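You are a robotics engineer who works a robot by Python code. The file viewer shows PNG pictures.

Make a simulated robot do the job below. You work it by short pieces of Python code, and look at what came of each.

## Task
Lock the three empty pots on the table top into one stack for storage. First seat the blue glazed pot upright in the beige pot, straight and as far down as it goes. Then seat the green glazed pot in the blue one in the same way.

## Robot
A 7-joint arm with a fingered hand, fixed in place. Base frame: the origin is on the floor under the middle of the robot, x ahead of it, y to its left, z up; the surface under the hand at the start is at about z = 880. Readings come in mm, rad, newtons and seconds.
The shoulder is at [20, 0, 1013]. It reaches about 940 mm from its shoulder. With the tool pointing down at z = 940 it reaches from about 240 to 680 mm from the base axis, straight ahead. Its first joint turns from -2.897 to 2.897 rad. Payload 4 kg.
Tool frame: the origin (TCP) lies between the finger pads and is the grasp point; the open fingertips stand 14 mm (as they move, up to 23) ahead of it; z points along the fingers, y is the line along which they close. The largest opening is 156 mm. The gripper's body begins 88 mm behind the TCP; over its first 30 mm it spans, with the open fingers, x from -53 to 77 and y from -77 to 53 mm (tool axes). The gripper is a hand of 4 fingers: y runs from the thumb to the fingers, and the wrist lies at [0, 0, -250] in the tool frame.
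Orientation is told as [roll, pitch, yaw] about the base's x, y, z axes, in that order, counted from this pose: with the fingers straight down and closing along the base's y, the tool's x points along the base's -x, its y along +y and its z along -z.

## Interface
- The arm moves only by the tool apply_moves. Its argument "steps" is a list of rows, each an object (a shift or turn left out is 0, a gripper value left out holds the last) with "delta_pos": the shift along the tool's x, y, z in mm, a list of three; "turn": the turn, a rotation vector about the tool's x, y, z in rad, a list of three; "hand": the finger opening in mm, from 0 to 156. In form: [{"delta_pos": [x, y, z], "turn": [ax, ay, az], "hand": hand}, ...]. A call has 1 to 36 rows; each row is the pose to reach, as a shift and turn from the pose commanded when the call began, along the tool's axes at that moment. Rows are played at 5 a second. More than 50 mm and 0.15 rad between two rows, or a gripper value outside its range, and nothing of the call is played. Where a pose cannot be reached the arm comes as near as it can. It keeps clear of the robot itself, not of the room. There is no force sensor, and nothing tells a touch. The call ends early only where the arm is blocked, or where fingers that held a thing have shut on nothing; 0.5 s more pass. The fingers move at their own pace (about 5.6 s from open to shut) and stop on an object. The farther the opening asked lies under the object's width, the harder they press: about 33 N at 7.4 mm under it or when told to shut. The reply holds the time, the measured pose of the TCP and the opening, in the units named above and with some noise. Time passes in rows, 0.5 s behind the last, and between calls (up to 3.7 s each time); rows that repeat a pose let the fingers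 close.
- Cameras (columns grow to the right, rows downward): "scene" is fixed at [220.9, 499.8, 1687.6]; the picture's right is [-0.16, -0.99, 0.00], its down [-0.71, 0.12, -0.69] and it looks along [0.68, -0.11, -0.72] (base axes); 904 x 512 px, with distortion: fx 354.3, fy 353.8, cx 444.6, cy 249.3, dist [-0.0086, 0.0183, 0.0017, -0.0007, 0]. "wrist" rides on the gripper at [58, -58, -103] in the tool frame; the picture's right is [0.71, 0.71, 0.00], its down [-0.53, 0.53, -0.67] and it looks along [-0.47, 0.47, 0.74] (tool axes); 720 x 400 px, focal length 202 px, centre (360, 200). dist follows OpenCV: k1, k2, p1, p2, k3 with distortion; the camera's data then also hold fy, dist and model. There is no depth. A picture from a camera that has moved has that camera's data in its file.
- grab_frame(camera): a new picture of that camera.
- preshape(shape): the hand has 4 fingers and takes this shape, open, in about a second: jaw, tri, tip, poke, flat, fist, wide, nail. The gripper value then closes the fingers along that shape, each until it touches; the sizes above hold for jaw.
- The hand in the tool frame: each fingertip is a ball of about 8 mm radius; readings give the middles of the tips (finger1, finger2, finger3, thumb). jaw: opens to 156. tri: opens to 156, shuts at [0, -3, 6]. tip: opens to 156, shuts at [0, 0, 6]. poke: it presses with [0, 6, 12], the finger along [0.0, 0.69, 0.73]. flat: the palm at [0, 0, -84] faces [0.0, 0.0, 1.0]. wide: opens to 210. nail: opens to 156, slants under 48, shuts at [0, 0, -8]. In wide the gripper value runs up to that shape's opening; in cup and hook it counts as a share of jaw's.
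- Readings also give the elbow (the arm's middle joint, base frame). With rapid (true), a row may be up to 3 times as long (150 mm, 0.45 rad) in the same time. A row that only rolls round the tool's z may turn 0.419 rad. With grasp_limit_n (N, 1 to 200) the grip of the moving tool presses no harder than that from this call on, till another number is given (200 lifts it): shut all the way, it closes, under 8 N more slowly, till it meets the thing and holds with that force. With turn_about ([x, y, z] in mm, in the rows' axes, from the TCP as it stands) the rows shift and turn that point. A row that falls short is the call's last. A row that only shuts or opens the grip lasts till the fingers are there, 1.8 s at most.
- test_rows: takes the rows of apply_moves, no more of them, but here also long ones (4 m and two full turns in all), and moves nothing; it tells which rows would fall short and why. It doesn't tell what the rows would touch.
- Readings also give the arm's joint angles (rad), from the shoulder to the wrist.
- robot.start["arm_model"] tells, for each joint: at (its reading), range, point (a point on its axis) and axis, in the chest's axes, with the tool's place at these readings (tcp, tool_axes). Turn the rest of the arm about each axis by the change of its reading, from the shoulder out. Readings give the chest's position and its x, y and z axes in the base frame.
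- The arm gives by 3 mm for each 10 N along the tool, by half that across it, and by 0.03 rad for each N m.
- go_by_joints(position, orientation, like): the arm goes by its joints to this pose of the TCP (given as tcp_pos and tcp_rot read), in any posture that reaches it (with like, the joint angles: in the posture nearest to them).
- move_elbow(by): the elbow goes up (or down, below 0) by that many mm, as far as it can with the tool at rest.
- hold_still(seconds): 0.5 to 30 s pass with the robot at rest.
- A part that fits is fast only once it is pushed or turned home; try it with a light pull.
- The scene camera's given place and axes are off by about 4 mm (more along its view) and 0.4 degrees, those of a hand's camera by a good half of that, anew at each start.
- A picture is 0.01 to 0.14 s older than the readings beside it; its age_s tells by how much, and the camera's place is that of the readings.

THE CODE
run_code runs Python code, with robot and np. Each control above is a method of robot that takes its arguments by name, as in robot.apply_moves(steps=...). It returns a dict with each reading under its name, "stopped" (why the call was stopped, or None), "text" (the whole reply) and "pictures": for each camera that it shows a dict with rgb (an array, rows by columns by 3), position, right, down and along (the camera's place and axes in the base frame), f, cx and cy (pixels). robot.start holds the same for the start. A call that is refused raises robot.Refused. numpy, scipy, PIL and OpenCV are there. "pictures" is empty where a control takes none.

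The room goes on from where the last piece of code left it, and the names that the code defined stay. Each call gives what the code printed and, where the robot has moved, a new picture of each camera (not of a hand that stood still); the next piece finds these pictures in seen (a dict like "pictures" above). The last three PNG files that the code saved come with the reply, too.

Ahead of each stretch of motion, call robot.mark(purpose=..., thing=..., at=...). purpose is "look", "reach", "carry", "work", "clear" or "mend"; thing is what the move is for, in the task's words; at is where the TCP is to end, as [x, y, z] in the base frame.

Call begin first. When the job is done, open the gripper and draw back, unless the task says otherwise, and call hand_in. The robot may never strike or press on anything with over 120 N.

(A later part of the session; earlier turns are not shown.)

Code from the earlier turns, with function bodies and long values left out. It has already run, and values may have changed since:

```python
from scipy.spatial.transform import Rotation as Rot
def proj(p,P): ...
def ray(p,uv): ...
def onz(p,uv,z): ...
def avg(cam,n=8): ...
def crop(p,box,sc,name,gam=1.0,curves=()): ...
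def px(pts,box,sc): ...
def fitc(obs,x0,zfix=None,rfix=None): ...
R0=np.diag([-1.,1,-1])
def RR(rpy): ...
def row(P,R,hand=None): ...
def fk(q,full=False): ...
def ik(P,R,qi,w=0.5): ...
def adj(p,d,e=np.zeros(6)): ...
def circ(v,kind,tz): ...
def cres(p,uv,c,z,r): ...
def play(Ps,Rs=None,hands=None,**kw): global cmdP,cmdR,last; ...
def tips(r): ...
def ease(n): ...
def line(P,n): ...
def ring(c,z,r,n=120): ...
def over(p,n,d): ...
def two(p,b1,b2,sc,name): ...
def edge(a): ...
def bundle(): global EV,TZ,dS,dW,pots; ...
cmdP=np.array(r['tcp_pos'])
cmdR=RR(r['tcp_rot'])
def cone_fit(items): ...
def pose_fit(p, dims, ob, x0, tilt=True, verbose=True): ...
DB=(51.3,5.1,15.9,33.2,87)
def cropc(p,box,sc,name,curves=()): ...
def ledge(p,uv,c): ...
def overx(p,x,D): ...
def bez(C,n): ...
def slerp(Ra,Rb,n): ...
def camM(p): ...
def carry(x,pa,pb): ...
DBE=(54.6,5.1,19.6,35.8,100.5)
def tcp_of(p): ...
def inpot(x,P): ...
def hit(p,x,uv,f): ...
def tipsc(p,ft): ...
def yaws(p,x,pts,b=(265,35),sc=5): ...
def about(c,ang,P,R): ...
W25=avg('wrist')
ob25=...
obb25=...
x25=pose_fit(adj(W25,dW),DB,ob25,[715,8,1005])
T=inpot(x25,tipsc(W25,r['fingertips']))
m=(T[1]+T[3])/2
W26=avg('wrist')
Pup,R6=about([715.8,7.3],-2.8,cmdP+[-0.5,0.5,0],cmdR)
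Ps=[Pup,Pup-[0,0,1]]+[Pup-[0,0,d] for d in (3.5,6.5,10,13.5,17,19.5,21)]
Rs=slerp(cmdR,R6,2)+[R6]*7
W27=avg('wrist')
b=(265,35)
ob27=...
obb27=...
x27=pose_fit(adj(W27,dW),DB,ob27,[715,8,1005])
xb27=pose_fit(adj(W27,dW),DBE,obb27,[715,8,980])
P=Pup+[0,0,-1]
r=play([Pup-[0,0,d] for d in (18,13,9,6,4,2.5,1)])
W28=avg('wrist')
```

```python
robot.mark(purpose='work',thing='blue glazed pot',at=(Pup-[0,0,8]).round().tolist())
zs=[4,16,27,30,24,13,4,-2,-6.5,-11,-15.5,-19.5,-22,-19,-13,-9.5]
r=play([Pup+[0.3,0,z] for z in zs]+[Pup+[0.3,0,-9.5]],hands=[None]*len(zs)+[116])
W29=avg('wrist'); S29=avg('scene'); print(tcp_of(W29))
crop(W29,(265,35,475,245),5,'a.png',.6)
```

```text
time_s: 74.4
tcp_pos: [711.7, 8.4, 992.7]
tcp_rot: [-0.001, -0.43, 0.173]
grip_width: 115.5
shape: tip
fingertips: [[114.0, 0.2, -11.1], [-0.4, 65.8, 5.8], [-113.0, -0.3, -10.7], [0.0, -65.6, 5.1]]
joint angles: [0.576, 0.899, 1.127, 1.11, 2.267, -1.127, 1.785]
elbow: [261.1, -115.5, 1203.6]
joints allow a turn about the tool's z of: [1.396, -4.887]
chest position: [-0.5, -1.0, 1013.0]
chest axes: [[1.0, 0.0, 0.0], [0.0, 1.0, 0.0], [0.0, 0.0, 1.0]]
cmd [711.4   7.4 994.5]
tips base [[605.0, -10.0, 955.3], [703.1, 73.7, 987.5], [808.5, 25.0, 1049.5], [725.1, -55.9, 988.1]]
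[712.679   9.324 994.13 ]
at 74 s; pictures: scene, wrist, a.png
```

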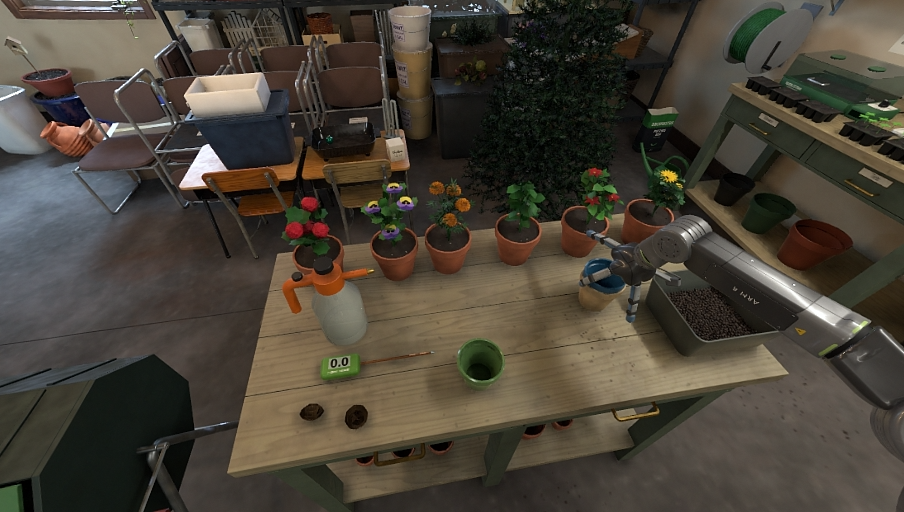

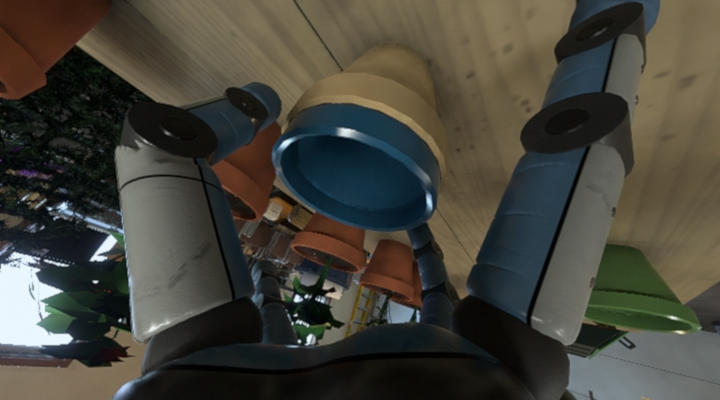

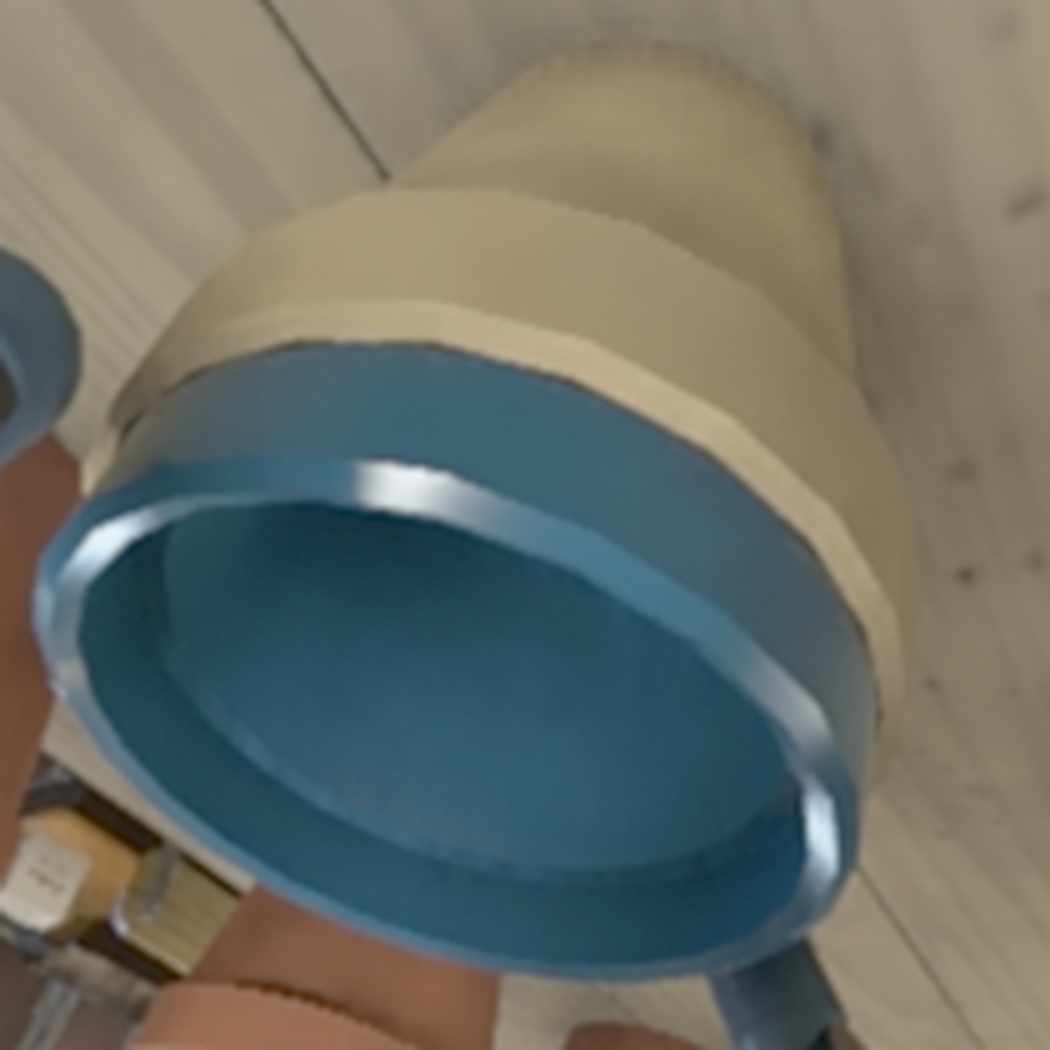

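```python
ob29=[(k,uv+np.array([0,1.6])) for k,uv in ob27]
x29=pose_fit(adj(W29,dW),DB,ob29,[715,8,1005])
Rgr=RR([0,-np.radians(25),np.radians(13.5)])
P=np.array([557.3,366.4,954.5])-6*Rgr[:,2]
n=24
Ps=bez([cmdP,cmdP+[-15,0,150],P+[-10,-5,165],P],n); Rs=slerp(cmdR,Rgr,n)
# clearance of the tips from both pots along the way
ft=np.array([[114,0,-11],[0,73,6],[-114,0,-11],[0,-73,6]])
def clr(Q,c,top,rad):
    d=np.maximum(np.linalg.norm(Q[:,:2]-c,axis=1)-rad,0); return (np.hypot(d,np.maximum(Q[:,2]-top,0))-8).min()
print([(round(clr(p+ft@R.T,[715,7],999,55)),round(clr(p+ft@R.T,[557,366],966,52))) for p,R in zip(Ps,Rs)], max(p[2] for p in Ps))
t=robot.test_rows(steps=[row(a,b_) for a,b_ in zip(Ps,Rs)])['text']; print(t)
if t.startswith('every row'):
    robot.mark(purpose='reach',thing='green glazed pot',at=P.round().tolist())
    r=play(Ps,Rs,[128]*n)
    W30=avg('wrist'); print(tcp_of(W30))
    crop(W30,(255,55,465,255),5,'a.png',.6)
```

```text
[715.7   7.  998.8] tilt deg [ 0.3 -0.6] rms 0.62
[(9, 262), (8, 262), (10, 260), (19, 257), (33, 250), (48, 239), (61, 225), (71, 207), (78, 188), (85, 168), (97, 149), (114, 131), (133, 115), (155, 104), (176, 95), (196, 83), (215, 68), (230, 51), (243, 34), (251, 21), (256, 13), (257, 13), (258, 13), (258, 13)] 1096.221885880882
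every row is in reach
fingertips at the last pose, as now bent (base frame): [[451.0, 342.0, 922.0], [543.0, 432.0, 955.0], [652.0, 390.0, 1018.0], [574.0, 304.0, 955.0]]
time_s: 79.6
tcp_pos: [555.7, 367.7, 959.7]
tcp_rot: [0.001, -0.435, 0.233]
grip_width: 126.2
shape: tip
fingertips: [[115.0, 0.3, -10.9], [-0.2, 71.6, 6.3], [-113.0, -0.3, -10.7], [-0.2, -72.8, 6.2]]
joint angles: [-0.023, 0.764, 1.035, 1.382, 2.126, -1.084, 2.531]
elbow: [259.6, 38.6, 1235.6]
joints allow a turn about the tool's z of: [0.524, -5.585]
chest position: [-0.5, -1.0, 1013.0]
chest axes: [[1.0, 0.0, 0.0], [0.0, 1.0, 0.0], [0.0, 0.0, 1.0]]
cmd [554.8 365.8 959.9]
tips base [[449.7, 342.8, 921.1], [541.9, 438.0, 954.1], [651.1, 390.0, 1017.0], [575.3, 297.5, 954.1]]
[556.121 367.559 961.291]
at 80 s; pictures: scene, wrist, a.png
```

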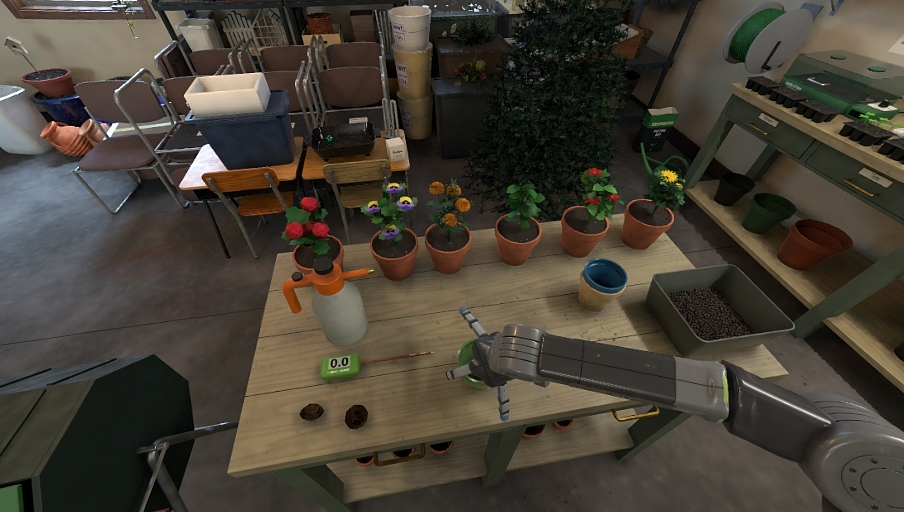

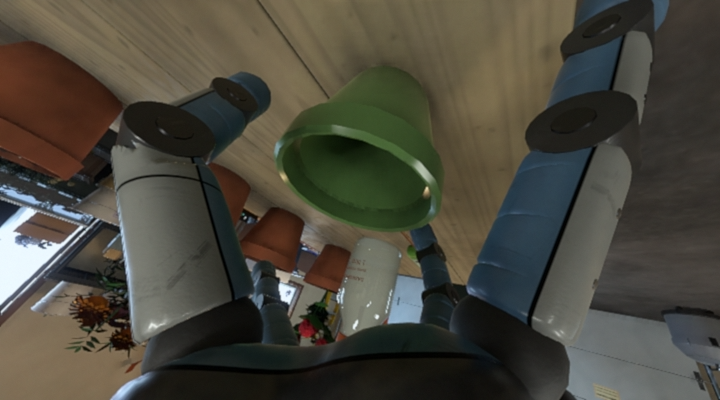

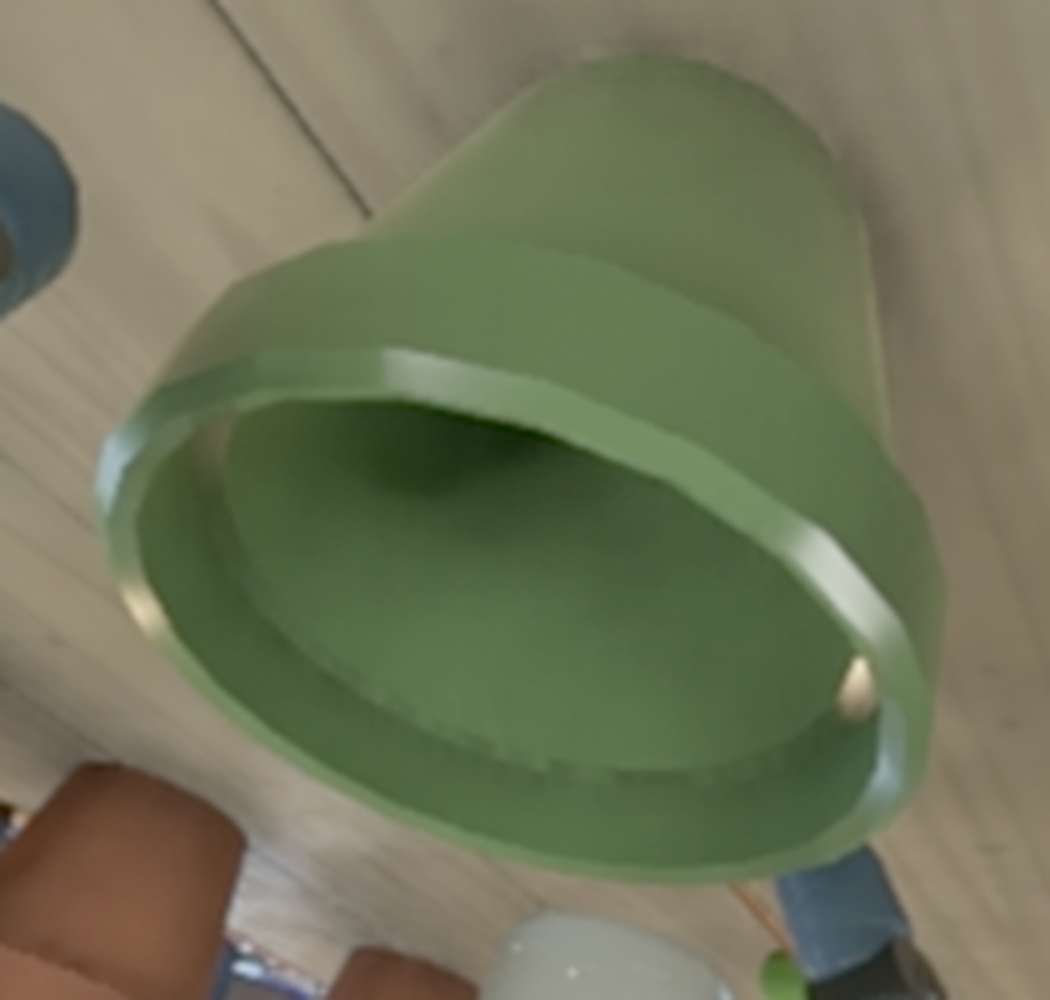

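```python
b=(255,55)
ob30=[('out',px([(390,348),(255,350),(155,388),(105,445),(96,510),(122,610),(200,705),(320,785),(480,850),(660,884),(800,870),(905,810),(928,720),(895,615),(820,528),(685,440),(540,380)],b,5)),
('in',px([(390,398),(280,403),(200,432),(150,480),(138,540),(175,640),(270,728),(400,798),(540,845),(680,865),(790,850),(862,800),(875,700),(840,620),(770,550),(660,478),(530,428)],b,5)),
('col',px([(238,280),(335,240),(460,235),(600,260),(740,320),(840,400),(915,495),(945,590)],b,5)),
('base',px([(570,70),(645,53),(725,70),(795,115),(845,185)],b,5))]
x30=pose_fit(adj(W30,dW),DB,ob30,[557,366,966])
print(yaws(W30,x30,[(155,388),(255,350),(390,348),(540,380),(685,440),(820,528),(895,615)],b,5))
T=inpot(x30,tipsc(W30,r['fingertips'])); m=(T[1]+T[3])/2; print(T,m)
P=cmdP+np.clip(np.array([0.5,1.3,-11.5])-m,-5,5); print(P-cmdP)
robot.mark(purpose='reach',thing='green glazed pot',at=P.round().tolist())
r=play([P,P],hands=[122,80],grasp_limit_n=18)
W31=avg('wrist'); print(tcp_of(W31))
crop(W31,(255,55,465,255),5,'a.png',.6)
```

```text
[555.6 364.3 967.3] tilt deg [-0.  -0.1] rms 0.61
(array([ -85.8, -101.6, -116.6, -131. , -145.2, -161.1, -175.2]), np.float64(4.1))
[[-105.281  -22.017  -45.402]
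 [ -12.862   72.916  -12.297]
 [  96.097   24.639   50.806]
 [  20.105  -67.678  -12.188]] [  3.622   2.619 -12.242]
[-3.122 -1.319  0.742]
time_s: 81.6
tcp_pos: [553.3, 366.0, 959.1]
tcp_rot: [-0.001, -0.435, 0.233]
grip_width: 89.3
shape: tip
fingertips: [[101.9, 0.5, -0.6], [0.3, 51.4, 6.0], [-102.3, 0.1, -1.4], [0.2, -55.1, 5.6]]
joint angles: [-0.016, 0.756, 1.038, 1.398, 2.128, -1.08, 2.536]
elbow: [258.8, 38.6, 1238.5]
joints allow a turn about the tool's z of: [0.524, -5.585]
chest position: [-0.5, -1.0, 1013.0]
chest axes: [[1.0, 0.0, 0.0], [0.0, 1.0, 0.0], [0.0, 0.0, 1.0]]
cmd [551.7 364.5 960.7]
tips base [[463.0, 345.1, 916.7], [543.6, 416.5, 953.5], [643.0, 387.4, 1003.5], [568.1, 312.9, 954.0]]
[553.048 366.526 960.349]
at 82 s; pictures: scene, wrist, a.png
```

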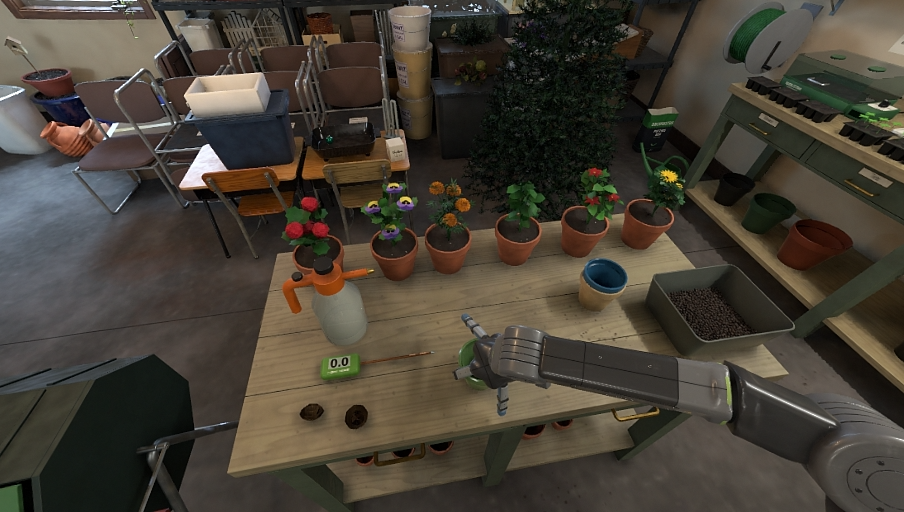

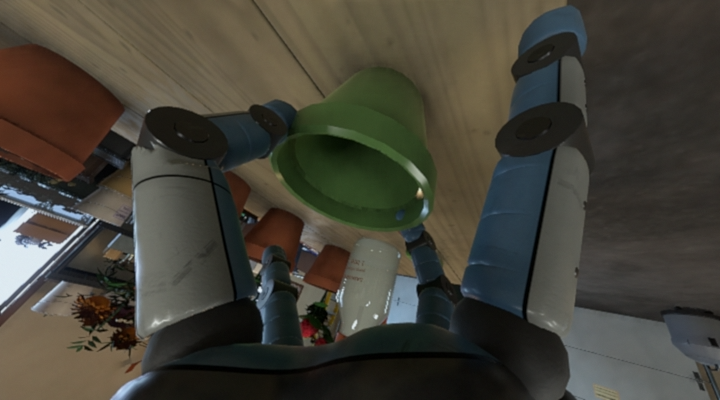

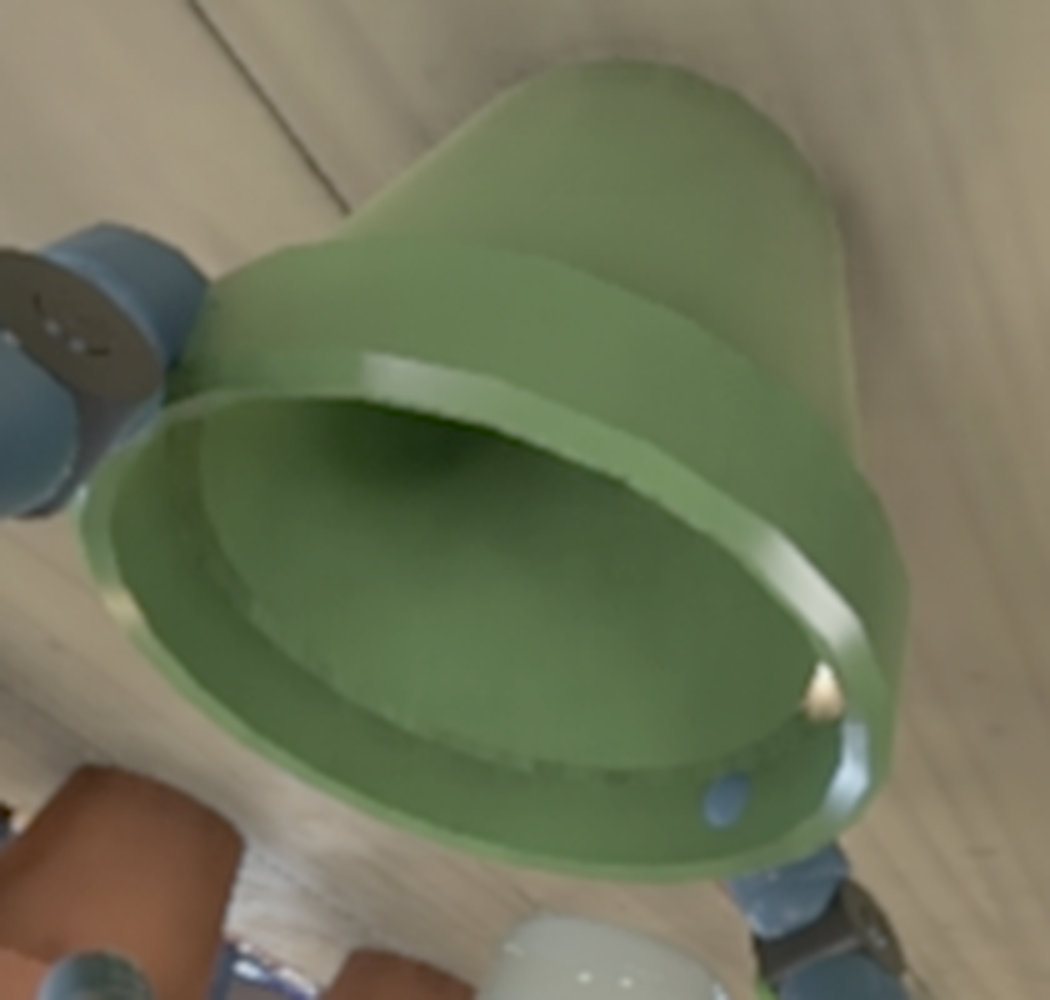

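```python
robot.mark(purpose='carry',thing='green glazed pot',at=[712,7,1025])
r=play(line(cmdP+[0,0,15],4))
W32=avg('wrist'); print(tcp_of(W32))
crop(W32,(255,55,465,255),5,'a.png',.6)
```

```text
time_s: 83.0
tcp_pos: [553.3, 366.4, 975.2]
tcp_rot: [0.001, -0.434, 0.233]
grip_width: 89.2
shape: tip
fingertips: [[92.6, 0.1, 4.5], [0.3, 51.4, 6.0], [-102.3, 0.1, -1.4], [0.2, -55.1, 5.6]]
joint angles: [-0.014, 0.744, 1.052, 1.374, 2.147, -1.108, 2.515]
elbow: [249.7, 34.4, 1237.0]
joints allow a turn about the tool's z of: [0.524, -5.585]
chest position: [-0.5, -1.0, 1013.0]
chest axes: [[1.0, 0.0, -0.0001], [0.0, 1.0, 0.0], [0.0001, 0.0, 1.0]]
cmd [551.7 364.5 975.7]
tips base [[473.4, 347.5, 932.2], [543.6, 416.9, 969.7], [643.0, 387.8, 1019.5], [568.2, 313.3, 970.0]]
[552.569 366.664 976.41 ]
at 83 s; pictures: scene, wrist, a.png
```

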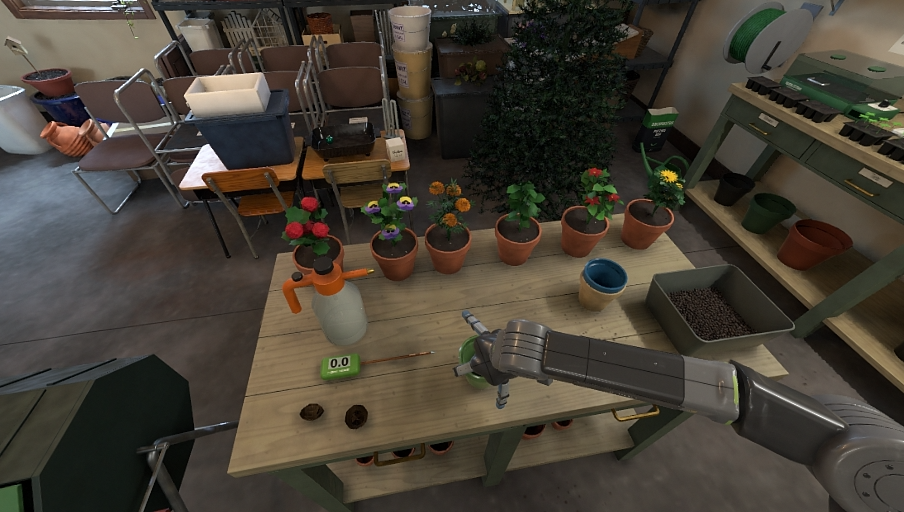

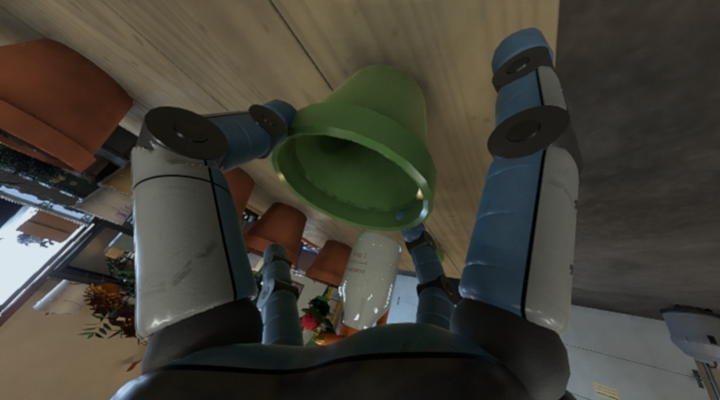

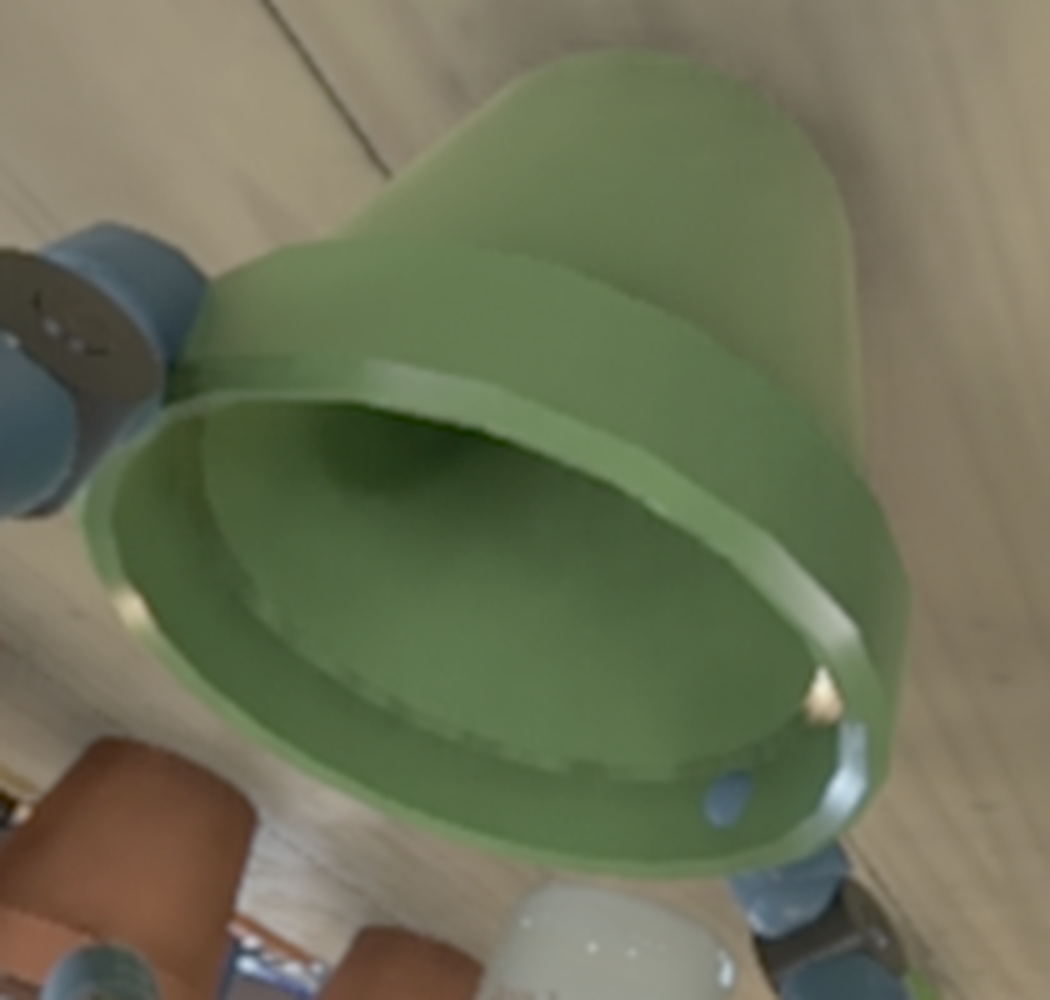

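```python
b=(255,55)
ob32=[('out',px([(370,357),(235,354),(85,480),(80,520),(108,605),(190,702),(310,783),(460,845),(640,878),(780,866),(862,812),(888,730),(860,625),(780,540),(650,452),(510,392)],b,5)),
('in',px([(370,406),(260,403),(175,430),(125,485),(113,540),(155,632),(250,720),(380,793),(520,840),(660,860),(760,848),(822,800),(838,705),(805,630),(735,560),(630,490),(500,438)],b,5)),
('col',px([(220,275),(305,240),(430,235),(565,265),(700,325),(800,402),(875,495),(908,590)],b,5)),
('base',px([(545,65),(620,46),(700,62),(775,108),(828,178)],b,5))]
x32=pose_fit(adj(W32,dW),DB,ob32,[557,366,980])
print(inpot(x32,tipsc(W32,r['fingertips'])))
R8=Rot.from_euler('z',-0.7,degrees=True).as_matrix()@Rot.from_rotvec([-x32[3],-x32[4],0]).as_matrix()@cmdR
off=R8@cmdR.T@(cmdP-x32[:3])
P=np.array([715.4,7.0,999+87+10])+off; print(P,Rot.from_matrix(R8@R0).as_euler('xyz'))
n=24
Ps=bez([cmdP,cmdP+[5,-12,95],P+[-70,155,14],P],n); Rs=slerp(cmdR,R8,n)
print([(round(np.linalg.norm(p[:2]-P[:2])),round(p[2]-P[2]+10)) for p in Ps])
t=robot.test_rows(steps=[row(a,b_) for a,b_ in zip(Ps,Rs)])['text']; print(t)
if t.startswith('every row'):
    robot.mark(purpose='carry',thing='green glazed pot',at=[float(P[0]),float(P[1]),1025])
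    r=play(Ps,Rs)
    W33=avg('wrist'); print(tcp_of(W33))
    x33=carry(x32,W32,W33); print(x33)
    crop(W33,(265,15,475,245),5,'a.png',.6,overx(adj(W33,dW),x33,DB)+overx(adj(W33,dW),x29,DB)[:2])
```

```text
[555.6 362.4 982.1] tilt deg [-0.4  1. ] rms 0.75
[[-81.751 -14.669 -51.143]
 [-12.05   54.241 -11.807]
 [ 86.235  24.443  39.842]
 [ 12.134 -49.475 -11.622]]
[ 711.66     9.191 1089.505] [ 0.003 -0.456  0.222]
[(389, -102), (388, -95), (385, -86), (378, -74), (368, -61), (354, -49), (336, -37), (315, -27), (292, -17), (268, -10), (242, -3), (215, 2), (189, 6), (162, 9), (137, 11), (112, 12), (89, 13), (67, 13), (48, 13), (32, 12), (19, 11), (8, 11), (2, 10), (0, 10)]
every row is in reach
fingertips at the last pose, as now bent (base frame): [[633.0, -8.0, 1044.0], [704.0, 61.0, 1084.0], [801.0, 30.0, 1135.0], [727.0, -43.0, 1083.0]]
time_s: 88.2
tcp_pos: [712.4, 10.9, 1087.7]
tcp_rot: [0.003, -0.451, 0.225]
grip_width: 89.2
shape: tip
fingertips: [[89.6, 0.3, 4.5], [0.3, 51.4, 6.0], [-101.4, 0.6, -1.2], [0.2, -55.1, 5.6]]
joint angles: [0.492, 0.862, 1.168, 0.853, 2.32, -1.326, 1.642]
elbow: [264.8, -89.0, 1212.1]
joints allow a turn about the tool's z of: [1.396, -4.712]
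chest position: [-0.4, -1.0, 1013.0]
chest axes: [[1.0, 0.0, -0.0001], [0.0, 1.0, 0.0], [0.0001, 0.0, 1.0]]
cmd [ 711.7    9.2 1089.5]
tips base [[635.6, -6.3, 1044.6], [703.1, 61.5, 1082.3], [800.7, 31.7, 1133.0], [727.0, -42.3, 1082.4]]
[ 712.722   11.513 1089.074]
[ 715.623    7.176 1094.803    0.001    0.001]
at 88 s; pictures: scene, wrist, a.png
```

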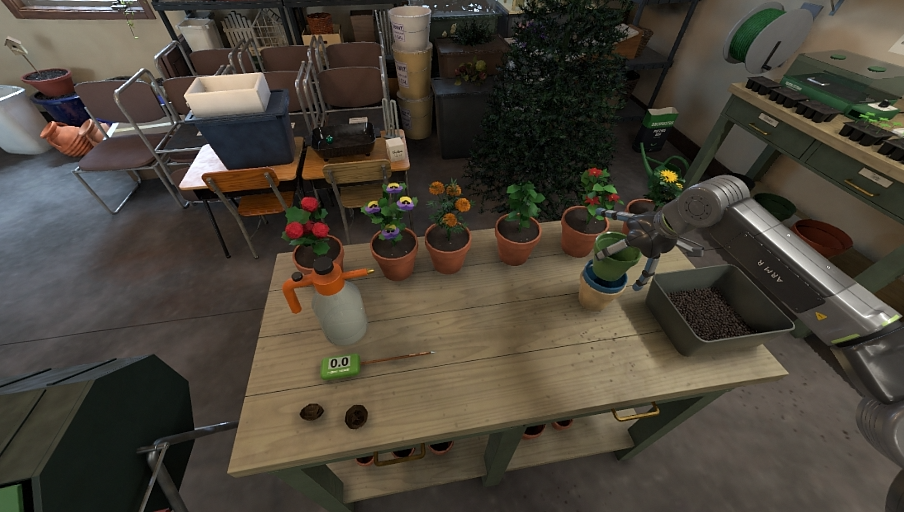

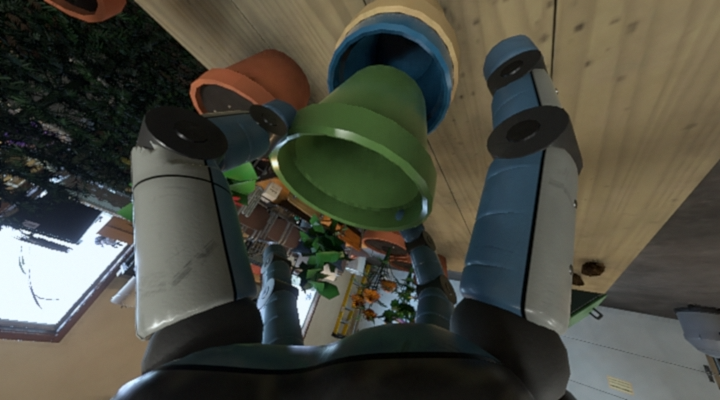

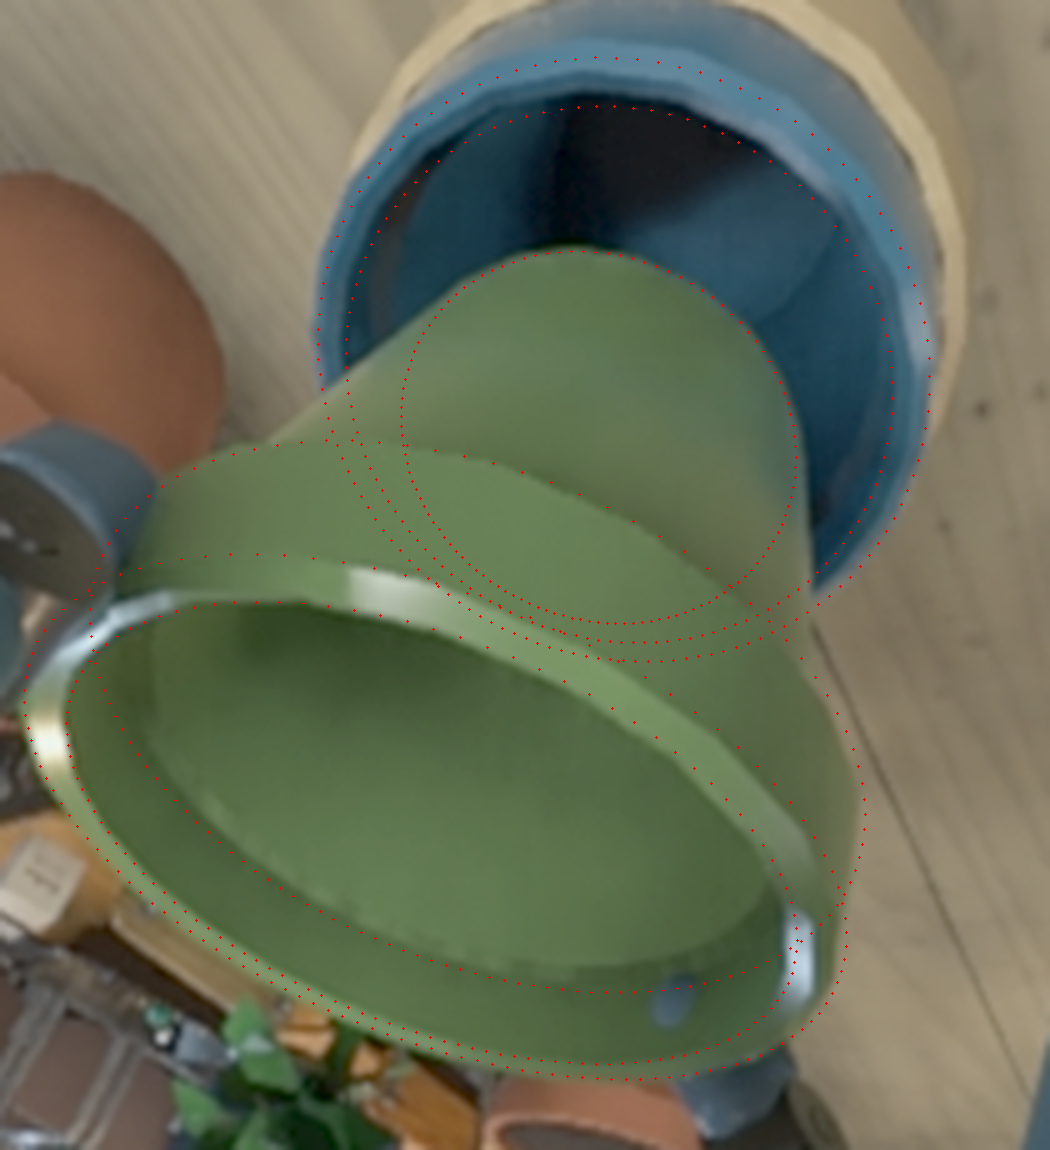

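```python
b=(265,15)
obl33=[('out',px([(322,385),(316,290),(340,200),(395,120),(480,65),(590,40),(690,50),(790,98),(870,178),(918,270),(931,370),(912,470),(870,545),(825,588)],b,5))]
xl33=pose_fit(adj(W33,dW),DB,obl33,[715,7,999],tilt=False)
d=np.clip(xl33[:2]-x33[:2],-3,3)*0.8; print(d)
A=cmdP.copy()
zs=[2,7,15,24,33,41,47,52,56,59.5,62,63]
Ps=[A+np.r_[d*min(1,z/15),-z] for z in zs]
robot.mark(purpose='carry',thing='green glazed pot',at=Ps[-1].round().tolist())
r=play(Ps)
W34=avg('wrist'); print(tcp_of(W34))
x34=carry(x32,W32,W34); print(x34)
crop(W34,(265,15,475,245),5,'a.png',.6)
```

```text
[714.7   5.4 998.6] tilt deg [-0.  0.] rms 0.2
[-0.753 -1.418]
time_s: 90.8
tcp_pos: [712.3, 9.0, 1031.5]
tcp_rot: [0.0, -0.457, 0.227]
grip_width: 88.9
shape: tip
fingertips: [[89.6, 0.3, 4.5], [-1.1, 51.2, 5.8], [-101.4, 0.6, -1.2], [0.2, -55.1, 5.6]]
joint angles: [0.583, 0.869, 1.159, 1.063, 2.307, -1.164, 1.7]
elbow: [253.3, -112.8, 1213.2]
joints allow a turn about the tool's z of: [1.396, -4.712]
chest position: [-0.7, -1.0, 1013.0]
chest axes: [[1.0, 0.0, 0.0002], [0.0, 1.0, 0.0], [-0.0002, 0.0, 1.0]]
cmd [ 710.9    7.8 1026.5]
tips base [[635.8, -8.4, 987.9], [704.2, 59.7, 1026.8], [800.3, 29.9, 1077.3], [726.9, -44.2, 1026.4]]
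[ 713.173    9.869 1031.902]
[ 716.056    5.554 1037.657   -0.002   -0.004]
at 91 s; pictures: scene, wrist, a.png
```

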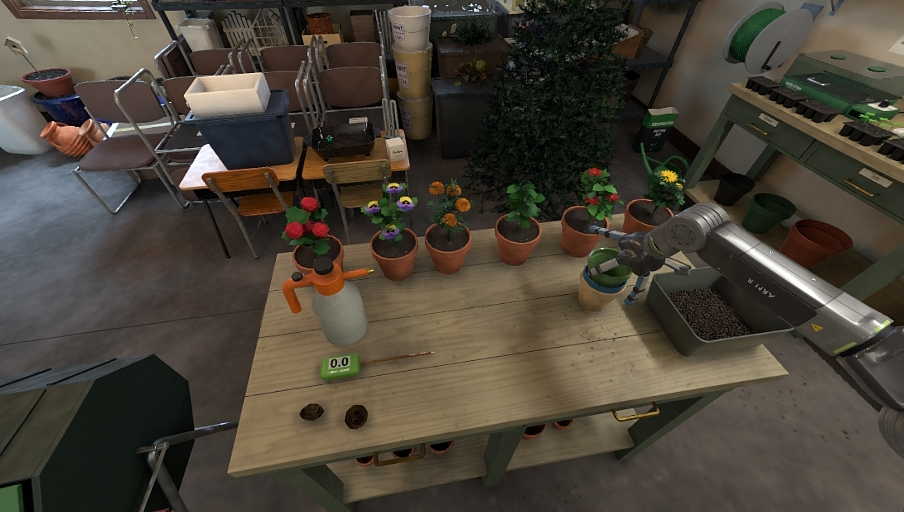

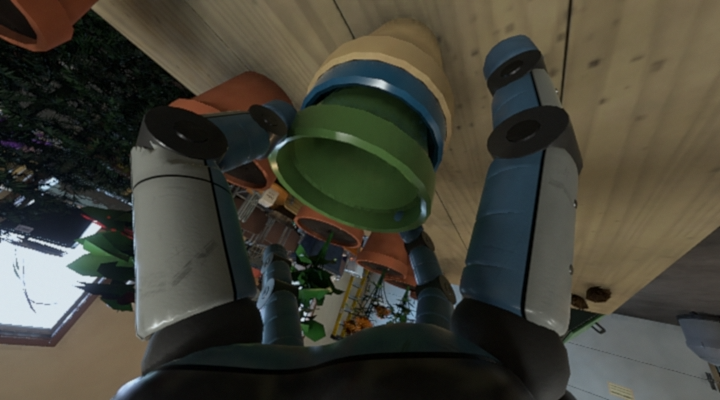

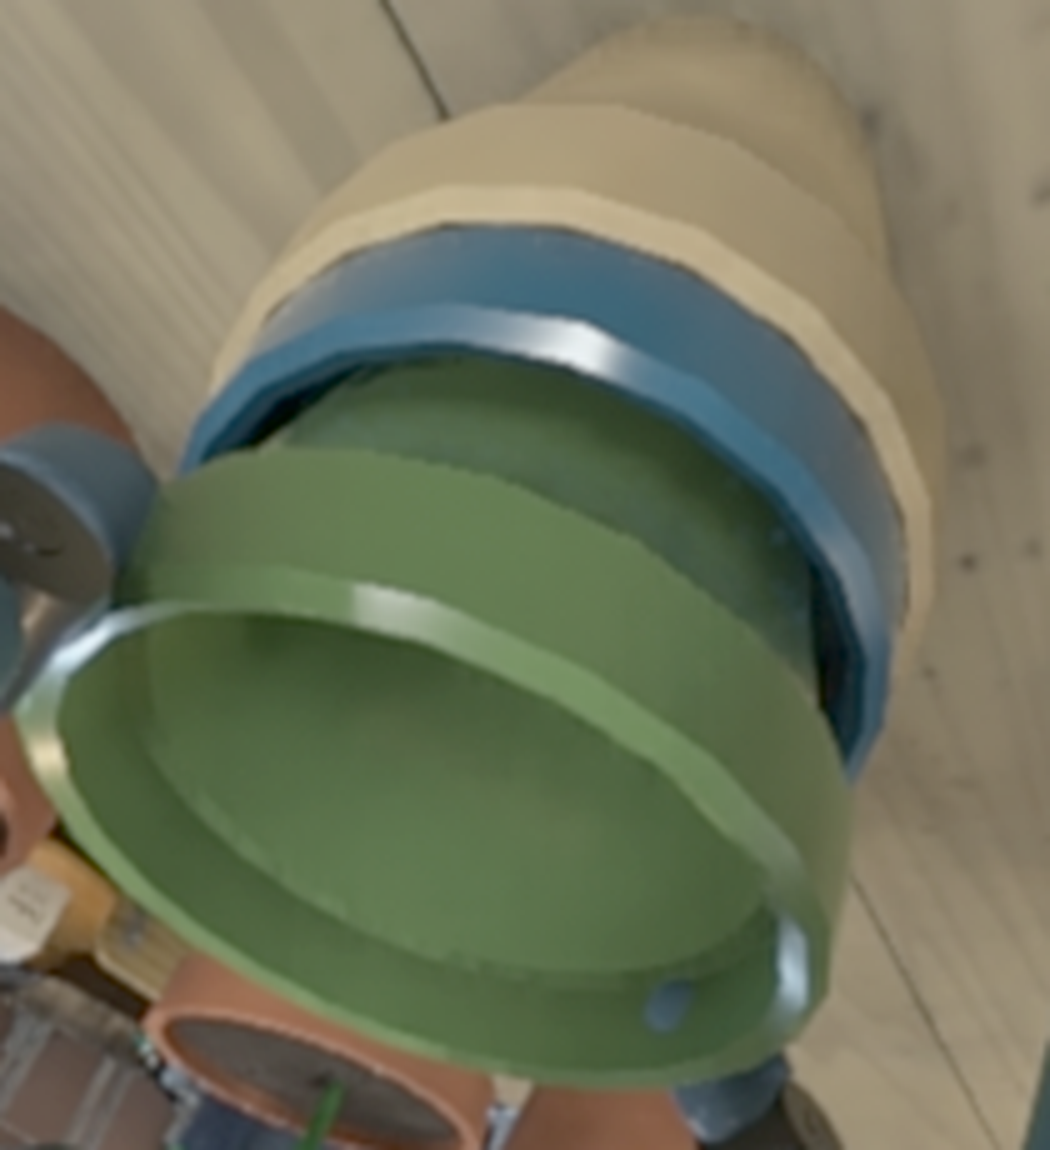

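```python
b=(265,15)
ob34=[('out',px([(450,606),(315,570),(190,565),(25,690),(18,730),(50,815),(130,908),(250,990),(400,1053),(580,1086),(720,1074),(805,1022),(828,940),(800,850),(720,757),(590,667)],b,5)),
('in',px([(440,652),(315,618),(200,613),(115,640),(68,693),(56,750),(95,840),(190,930),(320,1002),(460,1048),(600,1068),(700,1056),(762,1010),(778,915),(745,845),(675,775),(570,703)],b,5)),
('col',px([(165,485),(250,449),(375,448),(510,480),(645,543),(745,620),(818,715),(850,810)],b,5))]
obl34=[('out',px([(182,465),(200,420),(255,358),(345,316),(455,302),(575,318),(695,375),(790,458),(855,550),(888,645),(880,735)],b,5))]
obb34=[('out',px([(212,385),(250,295),(330,225),(450,185),(580,187),(700,225),(810,300),(885,390),(930,500),(928,600)],b,5)),
('col',px([(385,150),(500,104),(620,104),(735,143),(835,210),(905,300),(942,400)],b,5)),
('base',px([(630,32),(700,16),(770,35),(830,88),(868,150)],b,5))]
xg34=pose_fit(adj(W34,dW),DB,ob34,[715,8,1035]); xl34=pose_fit(adj(W34,dW),DB,obl34,[715,8,1000],tilt=False); xb34=pose_fit(adj(W34,dW),DBE,obb34,[715,8,980])
print(inpot(xg34,tipsc(W34,r['fingertips'])))
Pc=cmdP+[0,0,6.5]   # aim at which it just bears
robot.mark(purpose='work',thing='green glazed pot',at=(Pc+[0,0,5]).round().tolist())
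r=play([Pc+[0,0,z] for z in (-9.5,-12.5,-14,-14,-11,-6,-2,1.5,4,5)])
W35=avg('wrist'); print(tcp_of(W35))
crop(W35,(265,15,475,245),5,'a.png',.6)
```

```text
[ 717.2    5.7 1039. ] tilt deg [ 0.3 -0.5] rms 0.74
[716.1   6.  998.3] tilt deg [0. 0.] rms 0.54
[715.7   5.9 980.9] tilt deg [0.1 0. ] rms 0.31
[[-80.62  -13.992 -50.655]
 [-11.851  54.146 -12.624]
 [ 84.545  24.523  37.394]
 [ 10.714 -49.743 -12.651]]
time_s: 93.2
tcp_pos: [712.2, 8.5, 1037.5]
tcp_rot: [0.003, -0.45, 0.223]
grip_width: 88.9
shape: tip
fingertips: [[89.6, 0.3, 4.5], [2.0, 50.8, 6.2], [-101.4, 0.6, -1.2], [0.2, -55.1, 5.6]]
joint angles: [0.572, 0.869, 1.159, 1.035, 2.314, -1.189, 1.693]
elbow: [252.9, -110.4, 1209.0]
joints allow a turn about the tool's z of: [1.396, -4.712]
chest position: [-0.4, -1.0, 1013.0]
chest axes: [[1.0, 0.0, -0.0001], [0.0, 1.0, 0.0], [0.0001, 0.0, 1.0]]
cmd [ 710.9    7.8 1038. ]
tips base [[635.4, -8.6, 994.5], [701.8, 58.2, 1031.2], [800.6, 29.2, 1082.7], [726.7, -44.7, 1032.2]]
[ 713.06    11.176 1036.931]
at 93 s; pictures: scene, wrist, a.png
```

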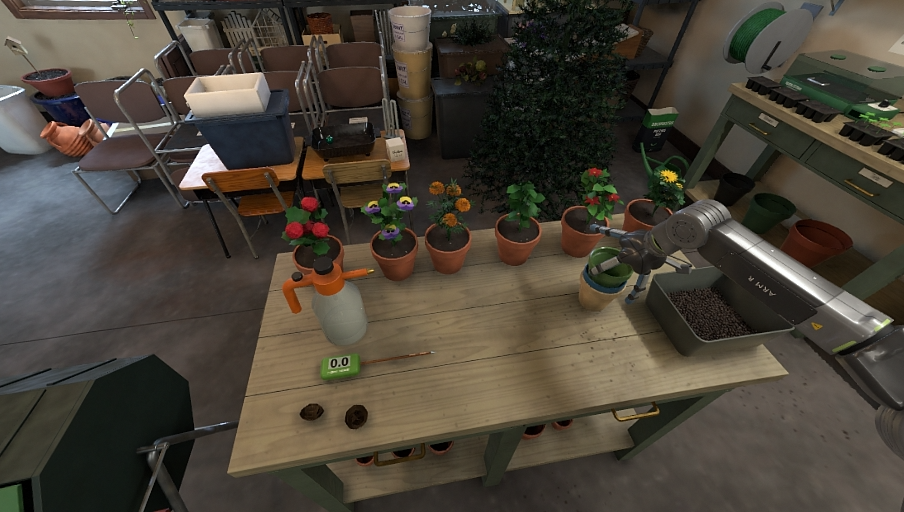

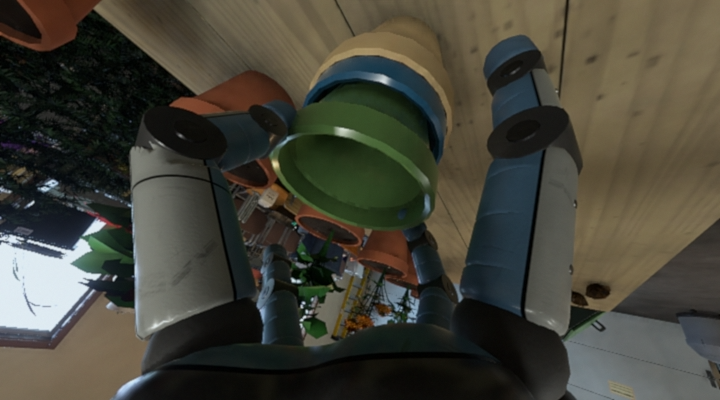

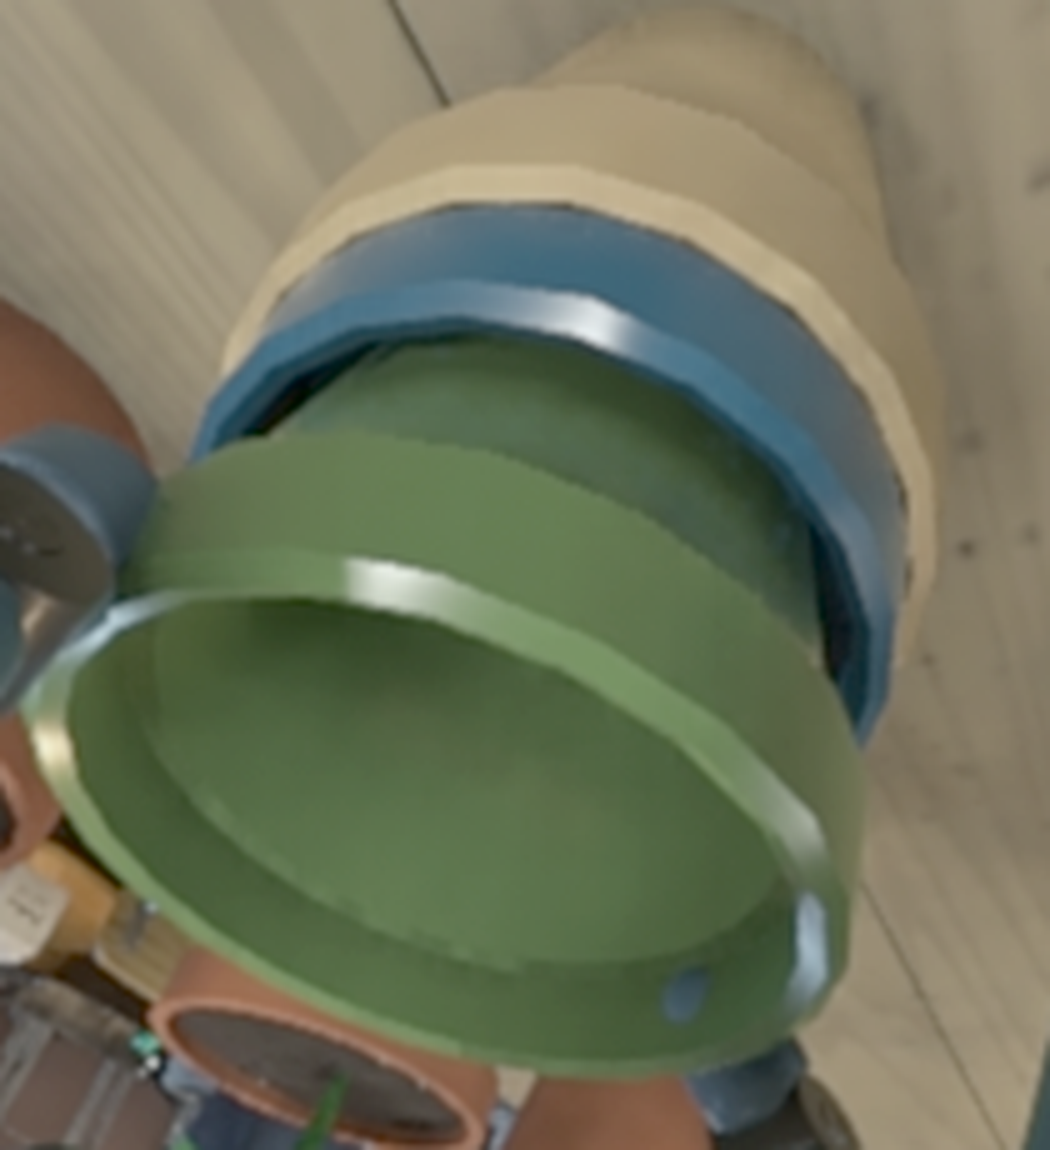

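```python
b=(265,15)
ob35=[('out',px([(460,582),(325,552),(195,553),(28,690),(24,725),(55,810),(135,903),(255,983),(410,1046),(590,1078),(730,1066),(820,1012),(848,930),(820,828),(738,735),(605,645)],b,5)),
('in',px([(450,630),(325,602),(210,602),(120,632),(74,686),(63,745),(100,835),(198,923),(328,995),(470,1040),(610,1060),(715,1048),(780,1000),(796,903),(763,828),(692,755),(585,682)],b,5)),
('col',px([(170,475),(258,437),(385,430),(520,460),(658,520),(760,597),(832,690),(866,785)],b,5))]
obl35=[('out',px([(192,455),(212,400),(268,338),(358,296),(468,280),(585,295),(705,352),(797,433),(860,525),(893,620),(886,710)],b,5))]
obb35=[('out',px([(222,370),(262,278),(342,205),(460,166),(590,167),(708,205),(815,277),(890,368),(933,475),(932,575)],b,5)),
('col',px([(395,135),(510,88),(628,86),(740,125),(840,192),(908,280),(943,380)],b,5)),
('base',px([(635,22),(705,6),(775,25),(833,77),(870,138)],b,5))]
xg35=pose_fit(adj(W35,dW),DB,ob35,[715,8,1035]); xl35=pose_fit(adj(W35,dW),DB,obl35,[715,8,1000],tilt=False); xb35=pose_fit(adj(W35,dW),DBE,obb35,[715,8,980])
print(inpot(xg35,tipsc(W35,r['fingertips'])))
print(carry(xg34,W34,W35))
crop(W35,(265,15,475,245),5,'a.png',.6,overx(adj(W35,dW),xg34,DB)[:3]+overx(adj(W35,dW),xl34,DB)[:1]+overx(adj(W35,dW),xb34,DBE))
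```

```text
[ 715.     6.5 1043.2] tilt deg [-0.1 -0.7] rms 0.67
[715.5   7.2 999.7] tilt deg [0. 0.] rms 0.58
[715.2   7.2 982.1] tilt deg [0.3 0.3] rms 0.33
[[-78.972 -12.98  -49.257]
 [-12.258  53.774 -12.923]
 [ 87.046  24.567  37.596]
 [ 12.674 -49.159 -12.451]]
[ 717.127    6.973 1043.963    0.007   -0.003]
at 93 s; pictures: a.png
```

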